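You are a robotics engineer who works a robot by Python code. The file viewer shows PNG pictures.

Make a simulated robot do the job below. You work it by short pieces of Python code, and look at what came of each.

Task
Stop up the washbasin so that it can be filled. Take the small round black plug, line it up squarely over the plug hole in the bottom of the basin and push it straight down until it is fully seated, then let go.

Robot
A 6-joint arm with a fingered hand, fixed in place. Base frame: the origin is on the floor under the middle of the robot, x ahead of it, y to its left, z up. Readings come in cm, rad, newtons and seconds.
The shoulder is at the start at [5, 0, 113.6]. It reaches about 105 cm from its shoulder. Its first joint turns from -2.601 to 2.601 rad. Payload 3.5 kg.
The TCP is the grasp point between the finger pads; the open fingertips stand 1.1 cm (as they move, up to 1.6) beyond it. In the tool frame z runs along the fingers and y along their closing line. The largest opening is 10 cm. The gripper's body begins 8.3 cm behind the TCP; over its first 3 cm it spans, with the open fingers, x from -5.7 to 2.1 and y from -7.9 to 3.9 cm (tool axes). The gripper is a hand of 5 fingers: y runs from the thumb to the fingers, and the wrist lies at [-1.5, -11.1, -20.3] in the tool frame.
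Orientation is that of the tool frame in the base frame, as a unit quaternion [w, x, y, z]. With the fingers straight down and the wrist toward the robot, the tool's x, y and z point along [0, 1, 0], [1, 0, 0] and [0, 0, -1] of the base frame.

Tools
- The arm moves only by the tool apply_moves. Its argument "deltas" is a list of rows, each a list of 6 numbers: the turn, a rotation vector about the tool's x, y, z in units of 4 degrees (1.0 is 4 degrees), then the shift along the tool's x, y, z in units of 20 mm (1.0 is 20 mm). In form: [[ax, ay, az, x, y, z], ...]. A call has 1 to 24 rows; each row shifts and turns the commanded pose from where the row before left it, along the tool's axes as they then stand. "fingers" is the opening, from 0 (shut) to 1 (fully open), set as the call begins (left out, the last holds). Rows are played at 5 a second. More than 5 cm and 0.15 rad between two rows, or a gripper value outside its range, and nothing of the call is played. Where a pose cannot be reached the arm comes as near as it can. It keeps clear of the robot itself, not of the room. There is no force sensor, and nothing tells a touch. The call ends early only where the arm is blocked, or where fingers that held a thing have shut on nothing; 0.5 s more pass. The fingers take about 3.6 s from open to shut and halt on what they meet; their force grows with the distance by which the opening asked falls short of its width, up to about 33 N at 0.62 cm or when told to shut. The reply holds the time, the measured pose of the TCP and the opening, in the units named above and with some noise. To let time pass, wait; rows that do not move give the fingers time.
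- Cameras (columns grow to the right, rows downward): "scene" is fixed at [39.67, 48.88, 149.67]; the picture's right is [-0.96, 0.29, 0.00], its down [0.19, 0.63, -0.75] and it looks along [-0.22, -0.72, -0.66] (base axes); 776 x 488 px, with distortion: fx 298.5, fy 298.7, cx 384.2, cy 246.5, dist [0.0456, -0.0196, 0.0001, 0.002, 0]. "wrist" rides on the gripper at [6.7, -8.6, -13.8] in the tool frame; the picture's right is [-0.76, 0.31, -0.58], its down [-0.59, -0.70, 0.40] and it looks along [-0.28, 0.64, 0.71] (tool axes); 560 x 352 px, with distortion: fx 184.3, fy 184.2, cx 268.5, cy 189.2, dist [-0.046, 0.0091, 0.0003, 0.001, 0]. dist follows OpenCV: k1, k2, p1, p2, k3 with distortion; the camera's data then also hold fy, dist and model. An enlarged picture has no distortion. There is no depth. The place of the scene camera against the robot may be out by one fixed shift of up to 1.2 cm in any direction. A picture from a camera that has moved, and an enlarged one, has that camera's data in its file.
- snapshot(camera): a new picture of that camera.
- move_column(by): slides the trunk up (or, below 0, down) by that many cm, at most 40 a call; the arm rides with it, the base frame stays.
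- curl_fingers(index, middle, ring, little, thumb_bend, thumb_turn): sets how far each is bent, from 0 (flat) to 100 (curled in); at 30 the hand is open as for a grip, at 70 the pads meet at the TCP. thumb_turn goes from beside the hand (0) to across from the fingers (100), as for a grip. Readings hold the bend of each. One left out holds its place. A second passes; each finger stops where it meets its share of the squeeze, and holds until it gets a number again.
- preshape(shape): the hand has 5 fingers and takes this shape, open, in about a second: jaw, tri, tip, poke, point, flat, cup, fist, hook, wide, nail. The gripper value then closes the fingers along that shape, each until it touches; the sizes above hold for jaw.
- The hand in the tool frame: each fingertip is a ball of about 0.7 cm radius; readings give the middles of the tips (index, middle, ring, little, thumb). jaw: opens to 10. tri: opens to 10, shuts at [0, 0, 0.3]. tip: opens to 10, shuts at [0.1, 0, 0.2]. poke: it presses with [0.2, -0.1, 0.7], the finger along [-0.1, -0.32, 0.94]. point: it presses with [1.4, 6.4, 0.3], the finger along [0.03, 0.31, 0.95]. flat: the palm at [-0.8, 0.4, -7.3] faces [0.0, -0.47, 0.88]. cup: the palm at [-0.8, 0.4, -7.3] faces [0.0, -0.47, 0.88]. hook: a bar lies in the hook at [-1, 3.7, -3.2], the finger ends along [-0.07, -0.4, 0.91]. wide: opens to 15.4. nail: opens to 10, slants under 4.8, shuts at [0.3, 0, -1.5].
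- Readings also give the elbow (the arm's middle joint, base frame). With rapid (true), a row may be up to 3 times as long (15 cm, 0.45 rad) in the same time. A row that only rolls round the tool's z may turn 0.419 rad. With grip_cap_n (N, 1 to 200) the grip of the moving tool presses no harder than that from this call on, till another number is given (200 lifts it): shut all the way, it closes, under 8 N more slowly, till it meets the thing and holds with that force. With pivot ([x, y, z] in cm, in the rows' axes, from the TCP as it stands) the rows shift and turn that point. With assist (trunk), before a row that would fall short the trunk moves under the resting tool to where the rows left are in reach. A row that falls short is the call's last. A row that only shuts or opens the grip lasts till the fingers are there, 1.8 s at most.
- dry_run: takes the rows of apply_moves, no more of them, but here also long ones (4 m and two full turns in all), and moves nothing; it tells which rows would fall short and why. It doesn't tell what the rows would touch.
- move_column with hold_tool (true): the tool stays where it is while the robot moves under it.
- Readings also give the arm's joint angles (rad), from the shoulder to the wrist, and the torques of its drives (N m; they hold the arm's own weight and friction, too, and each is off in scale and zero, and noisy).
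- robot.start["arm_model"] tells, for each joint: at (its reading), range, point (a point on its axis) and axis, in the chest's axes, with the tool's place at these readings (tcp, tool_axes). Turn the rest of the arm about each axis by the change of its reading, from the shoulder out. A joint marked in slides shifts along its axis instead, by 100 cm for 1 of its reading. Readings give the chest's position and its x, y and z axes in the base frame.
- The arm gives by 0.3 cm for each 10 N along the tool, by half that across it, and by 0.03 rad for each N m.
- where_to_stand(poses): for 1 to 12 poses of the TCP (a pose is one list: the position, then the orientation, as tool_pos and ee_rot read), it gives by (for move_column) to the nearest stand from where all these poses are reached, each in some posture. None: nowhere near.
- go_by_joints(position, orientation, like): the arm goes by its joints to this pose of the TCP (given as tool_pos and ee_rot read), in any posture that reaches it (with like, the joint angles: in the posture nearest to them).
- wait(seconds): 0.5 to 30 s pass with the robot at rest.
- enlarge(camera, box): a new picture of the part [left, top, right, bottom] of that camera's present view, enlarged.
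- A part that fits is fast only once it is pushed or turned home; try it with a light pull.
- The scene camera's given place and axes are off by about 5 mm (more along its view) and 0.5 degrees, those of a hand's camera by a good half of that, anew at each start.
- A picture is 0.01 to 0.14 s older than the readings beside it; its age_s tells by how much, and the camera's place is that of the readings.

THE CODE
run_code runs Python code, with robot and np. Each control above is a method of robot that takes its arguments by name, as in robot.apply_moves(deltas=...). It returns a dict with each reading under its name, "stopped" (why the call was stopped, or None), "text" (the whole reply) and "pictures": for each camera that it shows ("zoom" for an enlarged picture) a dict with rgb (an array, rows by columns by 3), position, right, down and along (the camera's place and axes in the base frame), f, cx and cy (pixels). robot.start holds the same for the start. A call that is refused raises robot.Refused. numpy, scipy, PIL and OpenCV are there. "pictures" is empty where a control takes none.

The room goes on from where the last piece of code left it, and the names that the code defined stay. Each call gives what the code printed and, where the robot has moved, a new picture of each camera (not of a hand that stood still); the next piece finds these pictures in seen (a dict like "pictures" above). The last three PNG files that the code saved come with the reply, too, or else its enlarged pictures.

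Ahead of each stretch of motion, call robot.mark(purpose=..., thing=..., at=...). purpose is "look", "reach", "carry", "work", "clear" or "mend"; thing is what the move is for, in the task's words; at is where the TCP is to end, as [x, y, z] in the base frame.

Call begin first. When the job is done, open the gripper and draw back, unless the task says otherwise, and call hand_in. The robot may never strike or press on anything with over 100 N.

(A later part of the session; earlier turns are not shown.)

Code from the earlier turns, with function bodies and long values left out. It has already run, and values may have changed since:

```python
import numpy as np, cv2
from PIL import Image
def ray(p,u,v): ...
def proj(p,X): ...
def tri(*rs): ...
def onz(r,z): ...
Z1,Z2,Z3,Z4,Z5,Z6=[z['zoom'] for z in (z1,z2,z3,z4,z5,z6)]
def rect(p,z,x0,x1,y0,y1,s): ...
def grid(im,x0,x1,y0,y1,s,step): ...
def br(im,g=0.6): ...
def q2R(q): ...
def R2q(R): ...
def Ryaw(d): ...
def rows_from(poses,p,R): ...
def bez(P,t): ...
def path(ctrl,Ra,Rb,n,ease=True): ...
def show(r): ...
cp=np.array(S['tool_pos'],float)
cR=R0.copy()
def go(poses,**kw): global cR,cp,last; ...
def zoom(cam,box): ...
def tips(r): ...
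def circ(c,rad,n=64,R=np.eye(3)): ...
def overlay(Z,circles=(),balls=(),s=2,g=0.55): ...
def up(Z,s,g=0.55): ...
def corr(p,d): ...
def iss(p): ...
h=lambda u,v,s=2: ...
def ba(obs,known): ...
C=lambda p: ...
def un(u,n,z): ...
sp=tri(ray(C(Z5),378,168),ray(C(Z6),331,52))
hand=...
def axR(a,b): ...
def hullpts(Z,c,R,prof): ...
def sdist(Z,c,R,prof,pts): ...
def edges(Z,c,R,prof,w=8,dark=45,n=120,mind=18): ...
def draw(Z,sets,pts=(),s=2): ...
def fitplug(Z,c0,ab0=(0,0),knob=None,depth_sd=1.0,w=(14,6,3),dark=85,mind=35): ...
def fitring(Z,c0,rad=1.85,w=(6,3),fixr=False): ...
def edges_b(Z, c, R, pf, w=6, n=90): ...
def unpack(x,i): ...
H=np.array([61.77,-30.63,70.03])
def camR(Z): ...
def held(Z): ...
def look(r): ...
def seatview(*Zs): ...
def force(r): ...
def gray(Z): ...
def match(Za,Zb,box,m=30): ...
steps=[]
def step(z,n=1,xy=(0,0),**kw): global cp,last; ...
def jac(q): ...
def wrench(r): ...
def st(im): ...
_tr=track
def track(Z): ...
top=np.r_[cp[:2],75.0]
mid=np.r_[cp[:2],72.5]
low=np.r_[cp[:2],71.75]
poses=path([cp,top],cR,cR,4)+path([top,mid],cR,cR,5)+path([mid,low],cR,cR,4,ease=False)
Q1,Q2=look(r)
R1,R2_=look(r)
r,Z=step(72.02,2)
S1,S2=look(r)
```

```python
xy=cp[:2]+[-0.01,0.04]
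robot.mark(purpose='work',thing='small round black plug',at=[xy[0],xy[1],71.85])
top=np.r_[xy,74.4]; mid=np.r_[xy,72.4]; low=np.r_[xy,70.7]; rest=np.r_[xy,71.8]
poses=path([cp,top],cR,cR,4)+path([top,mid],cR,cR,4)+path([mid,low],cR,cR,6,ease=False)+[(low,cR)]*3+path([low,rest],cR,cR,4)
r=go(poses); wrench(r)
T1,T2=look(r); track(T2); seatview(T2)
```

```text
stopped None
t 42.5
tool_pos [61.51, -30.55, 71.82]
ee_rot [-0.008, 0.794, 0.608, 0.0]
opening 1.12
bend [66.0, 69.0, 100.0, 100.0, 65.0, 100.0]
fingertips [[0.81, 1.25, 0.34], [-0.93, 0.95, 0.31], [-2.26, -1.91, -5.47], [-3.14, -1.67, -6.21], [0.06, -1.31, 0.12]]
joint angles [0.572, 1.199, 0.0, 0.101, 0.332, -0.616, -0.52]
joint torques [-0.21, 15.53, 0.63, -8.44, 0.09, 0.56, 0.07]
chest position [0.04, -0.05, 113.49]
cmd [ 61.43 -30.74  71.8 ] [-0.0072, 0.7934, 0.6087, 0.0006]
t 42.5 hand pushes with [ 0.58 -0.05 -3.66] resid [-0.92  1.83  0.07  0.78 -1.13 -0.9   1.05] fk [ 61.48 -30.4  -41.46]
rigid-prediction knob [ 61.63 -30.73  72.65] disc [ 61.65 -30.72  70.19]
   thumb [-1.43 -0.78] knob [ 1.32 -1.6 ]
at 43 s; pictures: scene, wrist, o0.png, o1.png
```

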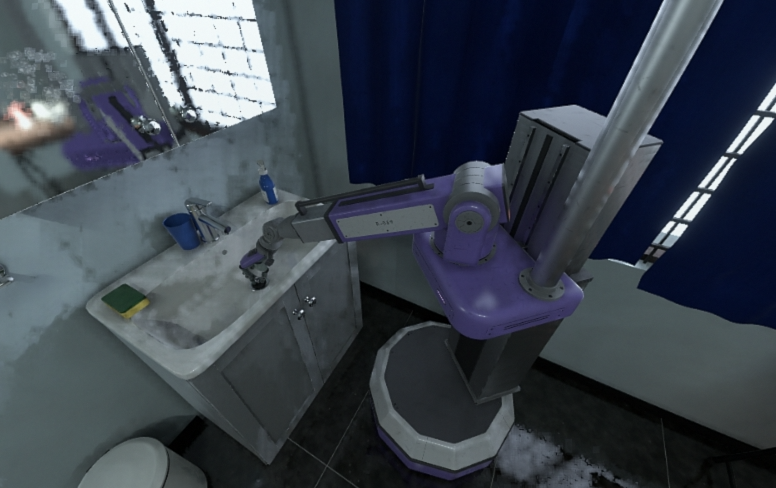

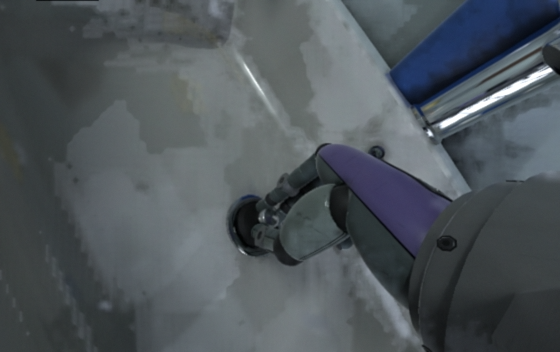

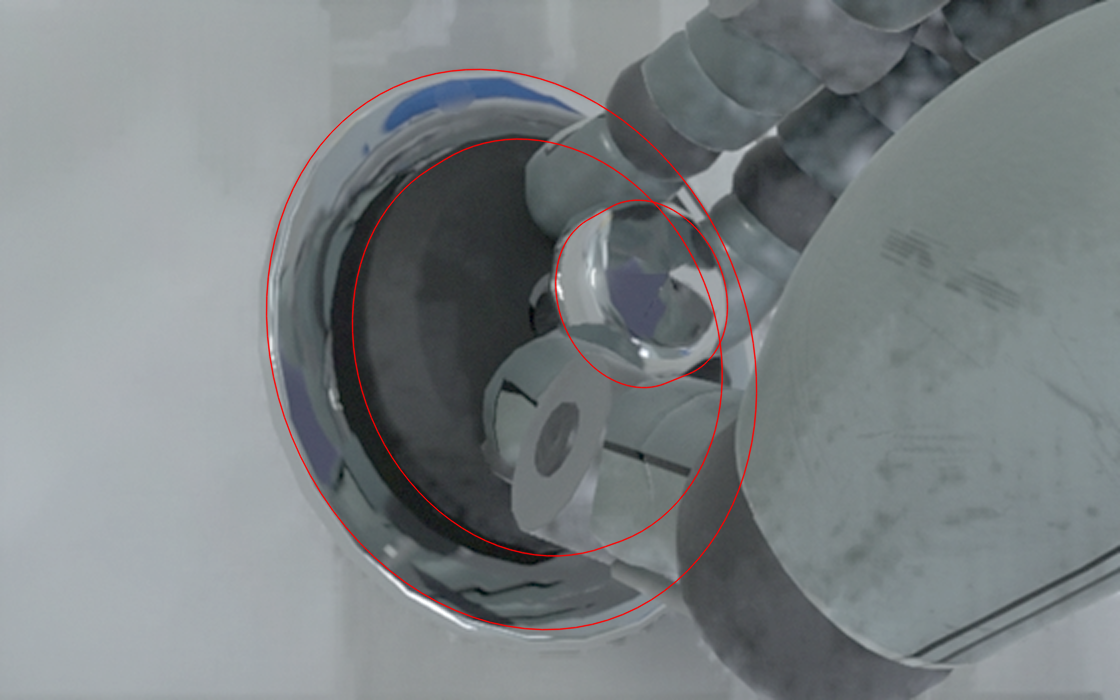

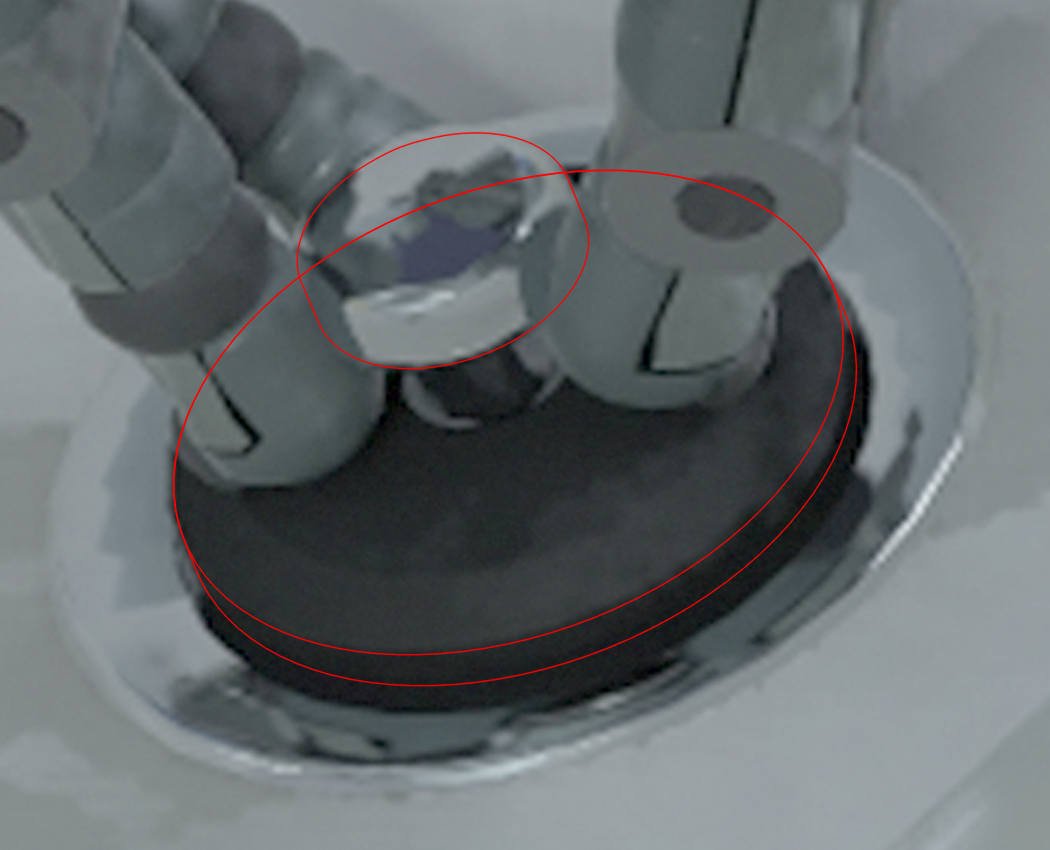

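```python
robot.mark(purpose='clear',thing='small round black plug',at=cp.tolist())
r=go([(cp,cR)],fingers=0.36); wrench(r)
U1,U2=look(r); track(U2); seatview(U2)
```

```text
stopped None
t 44.6
tool_pos [61.52, -30.59, 71.83]
ee_rot [-0.007, 0.794, 0.608, 0.0]
opening 3.95
bend [54.0, 55.0, 94.0, 96.0, 55.0, 100.0]
fingertips [[0.91, 2.7, 0.38], [-0.89, 2.59, 0.33], [-2.32, -1.66, -4.14], [-3.3, -1.65, -4.88], [0.06, -2.61, 0.29]]
joint angles [0.572, 1.196, 0.0, 0.103, 0.333, -0.611, -0.524]
joint torques [0.12, 16.47, 0.45, -10.32, 0.11, 0.63, 0.08]
chest position [0.08, -0.07, 113.52]
cmd [ 61.43 -30.74  71.8 ] [-0.0072, 0.7934, 0.6087, 0.0006]
t 44.6 hand pushes with [-0.46  0.03 -1.14] resid [-0.77  1.03 -0.11  0.4  -0.98 -0.44  1.26] fk [ 61.61 -30.51 -41.68]
rigid-prediction knob [ 61.75 -30.76  72.61] disc [ 61.77 -30.76  70.15]
   (out of tracking range)
at 45 s; pictures: scene, wrist, o0.png, o1.png
```

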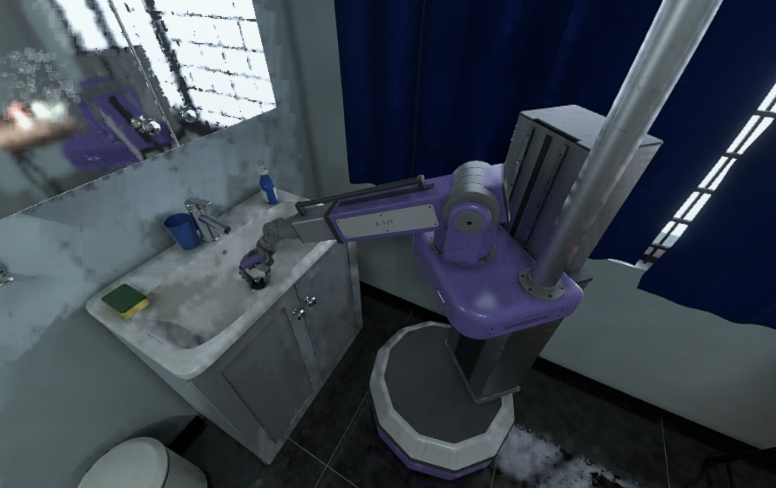

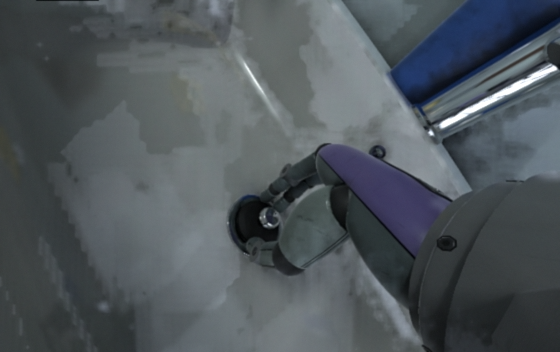

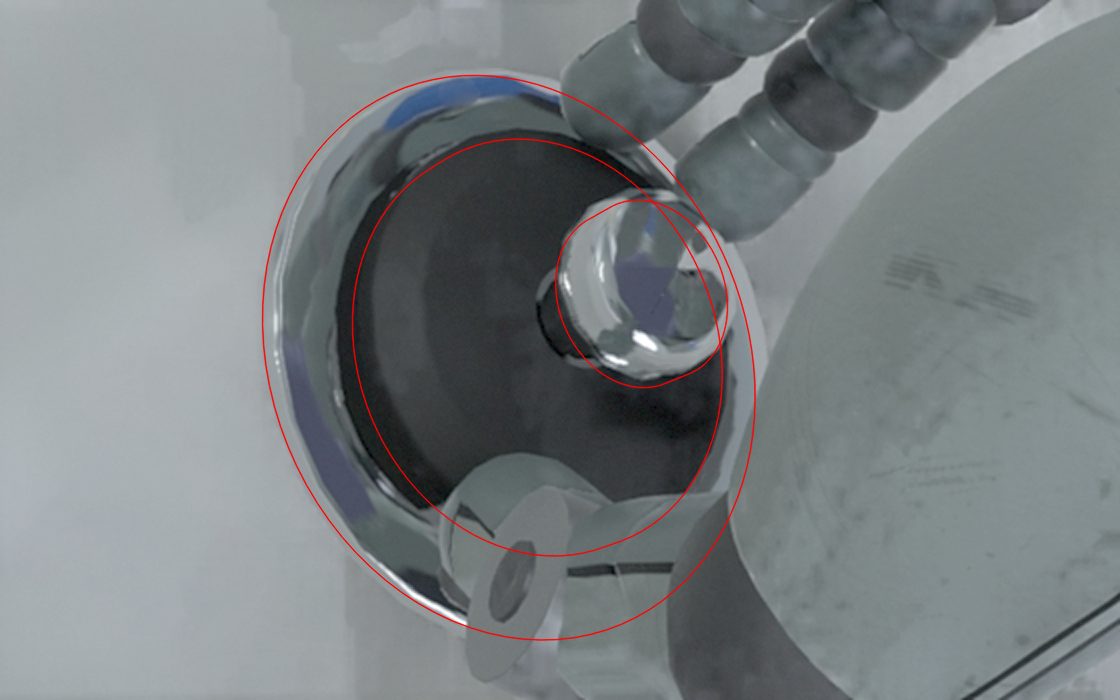

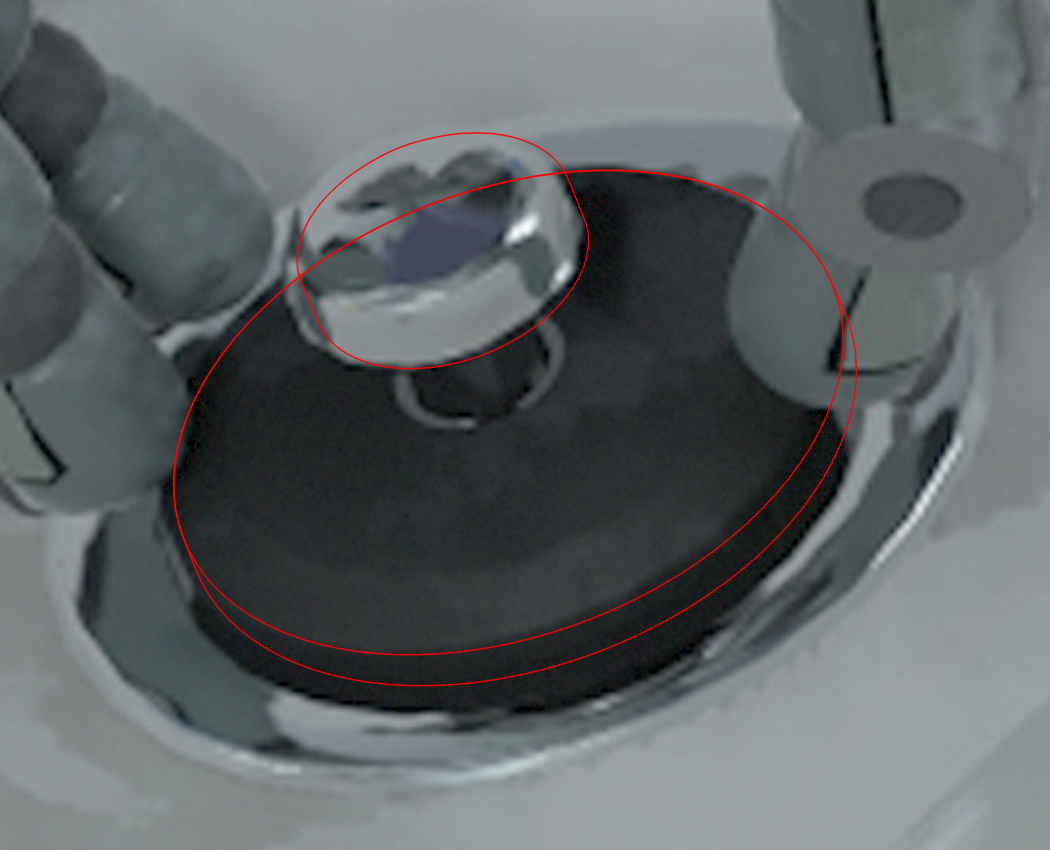

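```python
ctrl=[cp,cp+[0,0,6],un(3,-6,82),un(8,-6.5,94)]
poses=path(ctrl,cR,cR,14)
hand2=np.vstack([hand,[[x,6.7,z] for x in (-2,2.4) for z in (1,-2,-5)]])
print([round(float(np.linalg.norm(p+hand2@R.T-(sp[0]+[0,0,1]),axis=1).min()),1) for p,R in poses])
txt=robot.dry_run(deltas=rows_from(poses,cp,cR))['text']; print(txt)
if txt.startswith('every row is in reach'):
    robot.mark(purpose='clear',thing='small round black plug',at=ctrl[-1].tolist())
    r=go(poses,fingers=0.8)
    V2=zoom('scene',[238,266,278,296]); seatview(V2)
    W=robot.snapshot(camera='wrist')['pictures']['wrist']; u=proj(C(W),H+[0,0,1])[0]; print(u)
    V1=zoom('wrist',[u[0]-35,u[1]-25,u[0]+35,u[1]+25]); Image.fromarray(up(V1,2)).save('o0.png')
    V3=zoom('scene',[80,150,380,390]); Image.fromarray(np.vstack([Z5['rgb'],V3['rgb']])).save('o2.png')
```

```text
[8.3, 7.5, 6.6, 5.9, 5.1, 4.7, 4.0, 3.6, 4.3, 5.3, 6.2, 7.5, 8.9, 10.2]
every row is in reach
fingertips at the last pose, as now bent (base frame): [[65.8, -20.1, 93.5], [65.2, -21.8, 93.6], [60.8, -22.1, 98.1], [60.6, -23.1, 98.8], [60.4, -19.6, 93.7]]
stopped None
t 48.0
tool_pos [63.05, -20.17, 93.92]
ee_rot [-0.007, 0.794, 0.608, 0.0]
opening 7.95
bend [38.0, 38.0, 94.0, 96.0, 38.0, 99.0]
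fingertips [[0.82, 4.67, 0.26], [-0.89, 4.66, 0.37], [-2.32, -1.66, -4.14], [-3.3, -1.65, -4.88], [-0.03, -4.78, 0.27]]
joint angles [0.384, 1.588, 0.0, 0.026, 0.096, -0.958, -0.147]
joint torques [0.64, 15.6, 0.72, 0.27, 0.16, 0.92, 0.01]
chest position [0.09, -0.04, 113.52]
cmd [ 62.9  -20.41  94.  ] [-0.0072, 0.7934, 0.6087, 0.0006]
[245.8  270.49]
at 48 s; pictures: scene, wrist, o1.png, o0.png, o2.png
```

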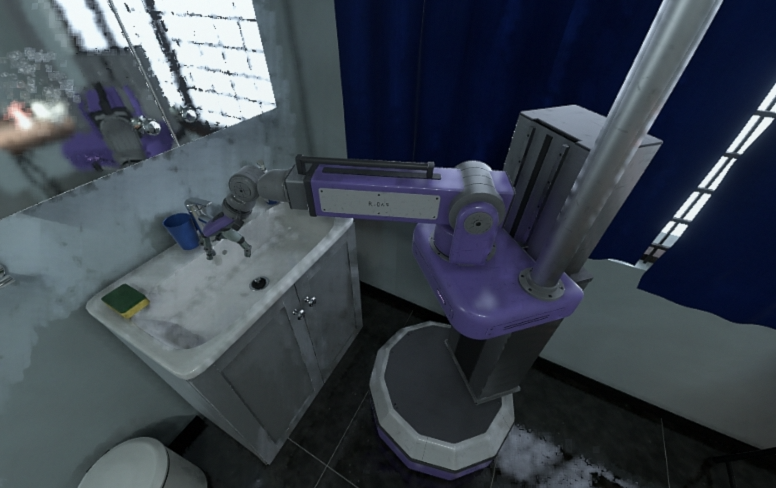

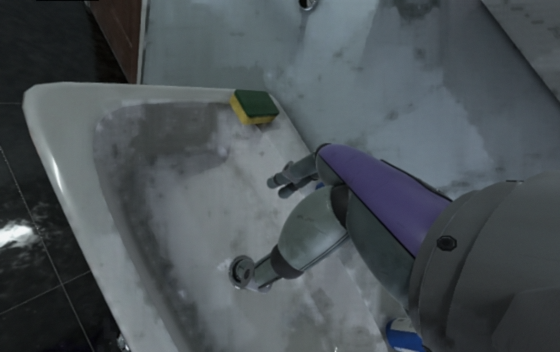

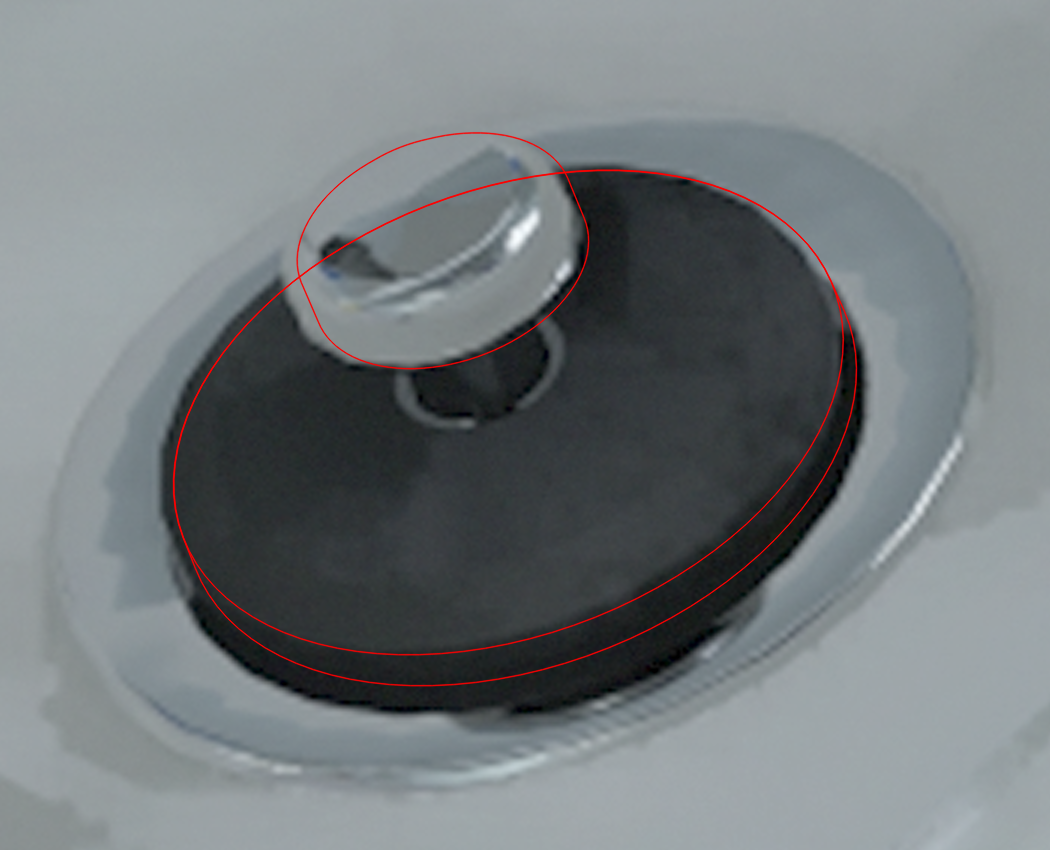

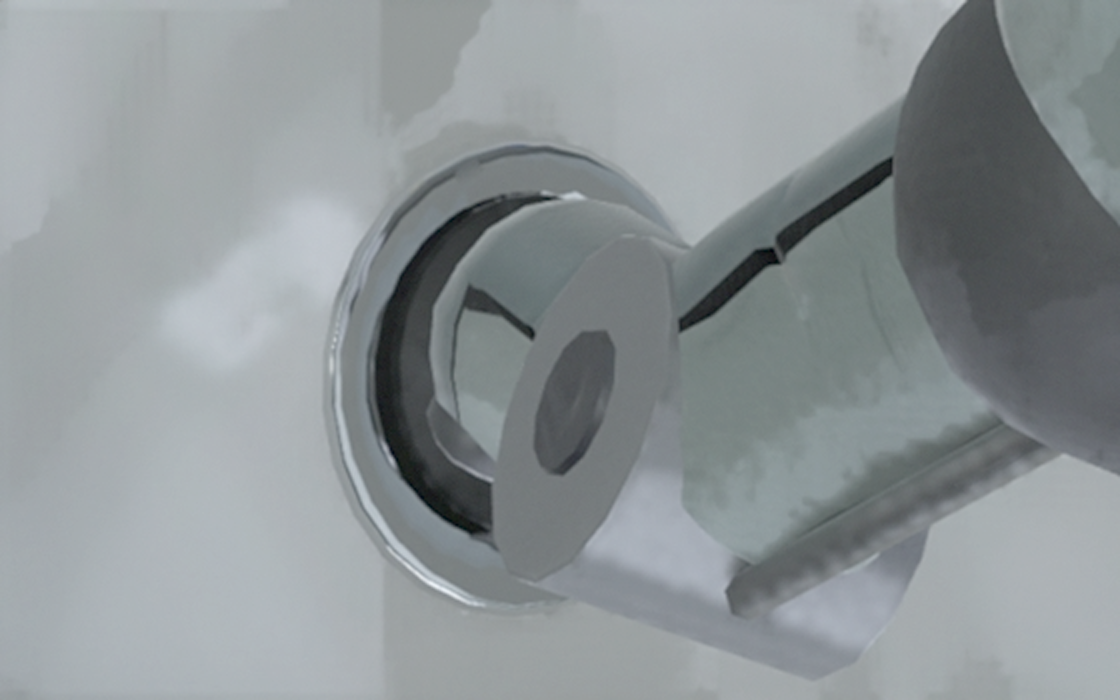

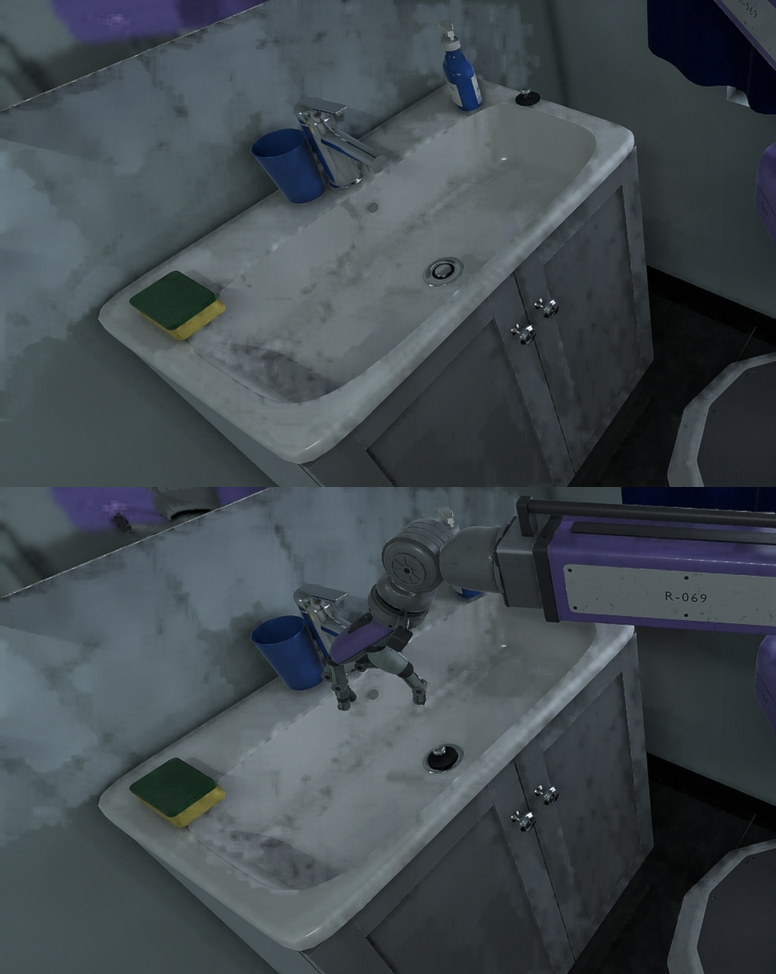

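Request:
hand_in()

```text
Handed in.
```

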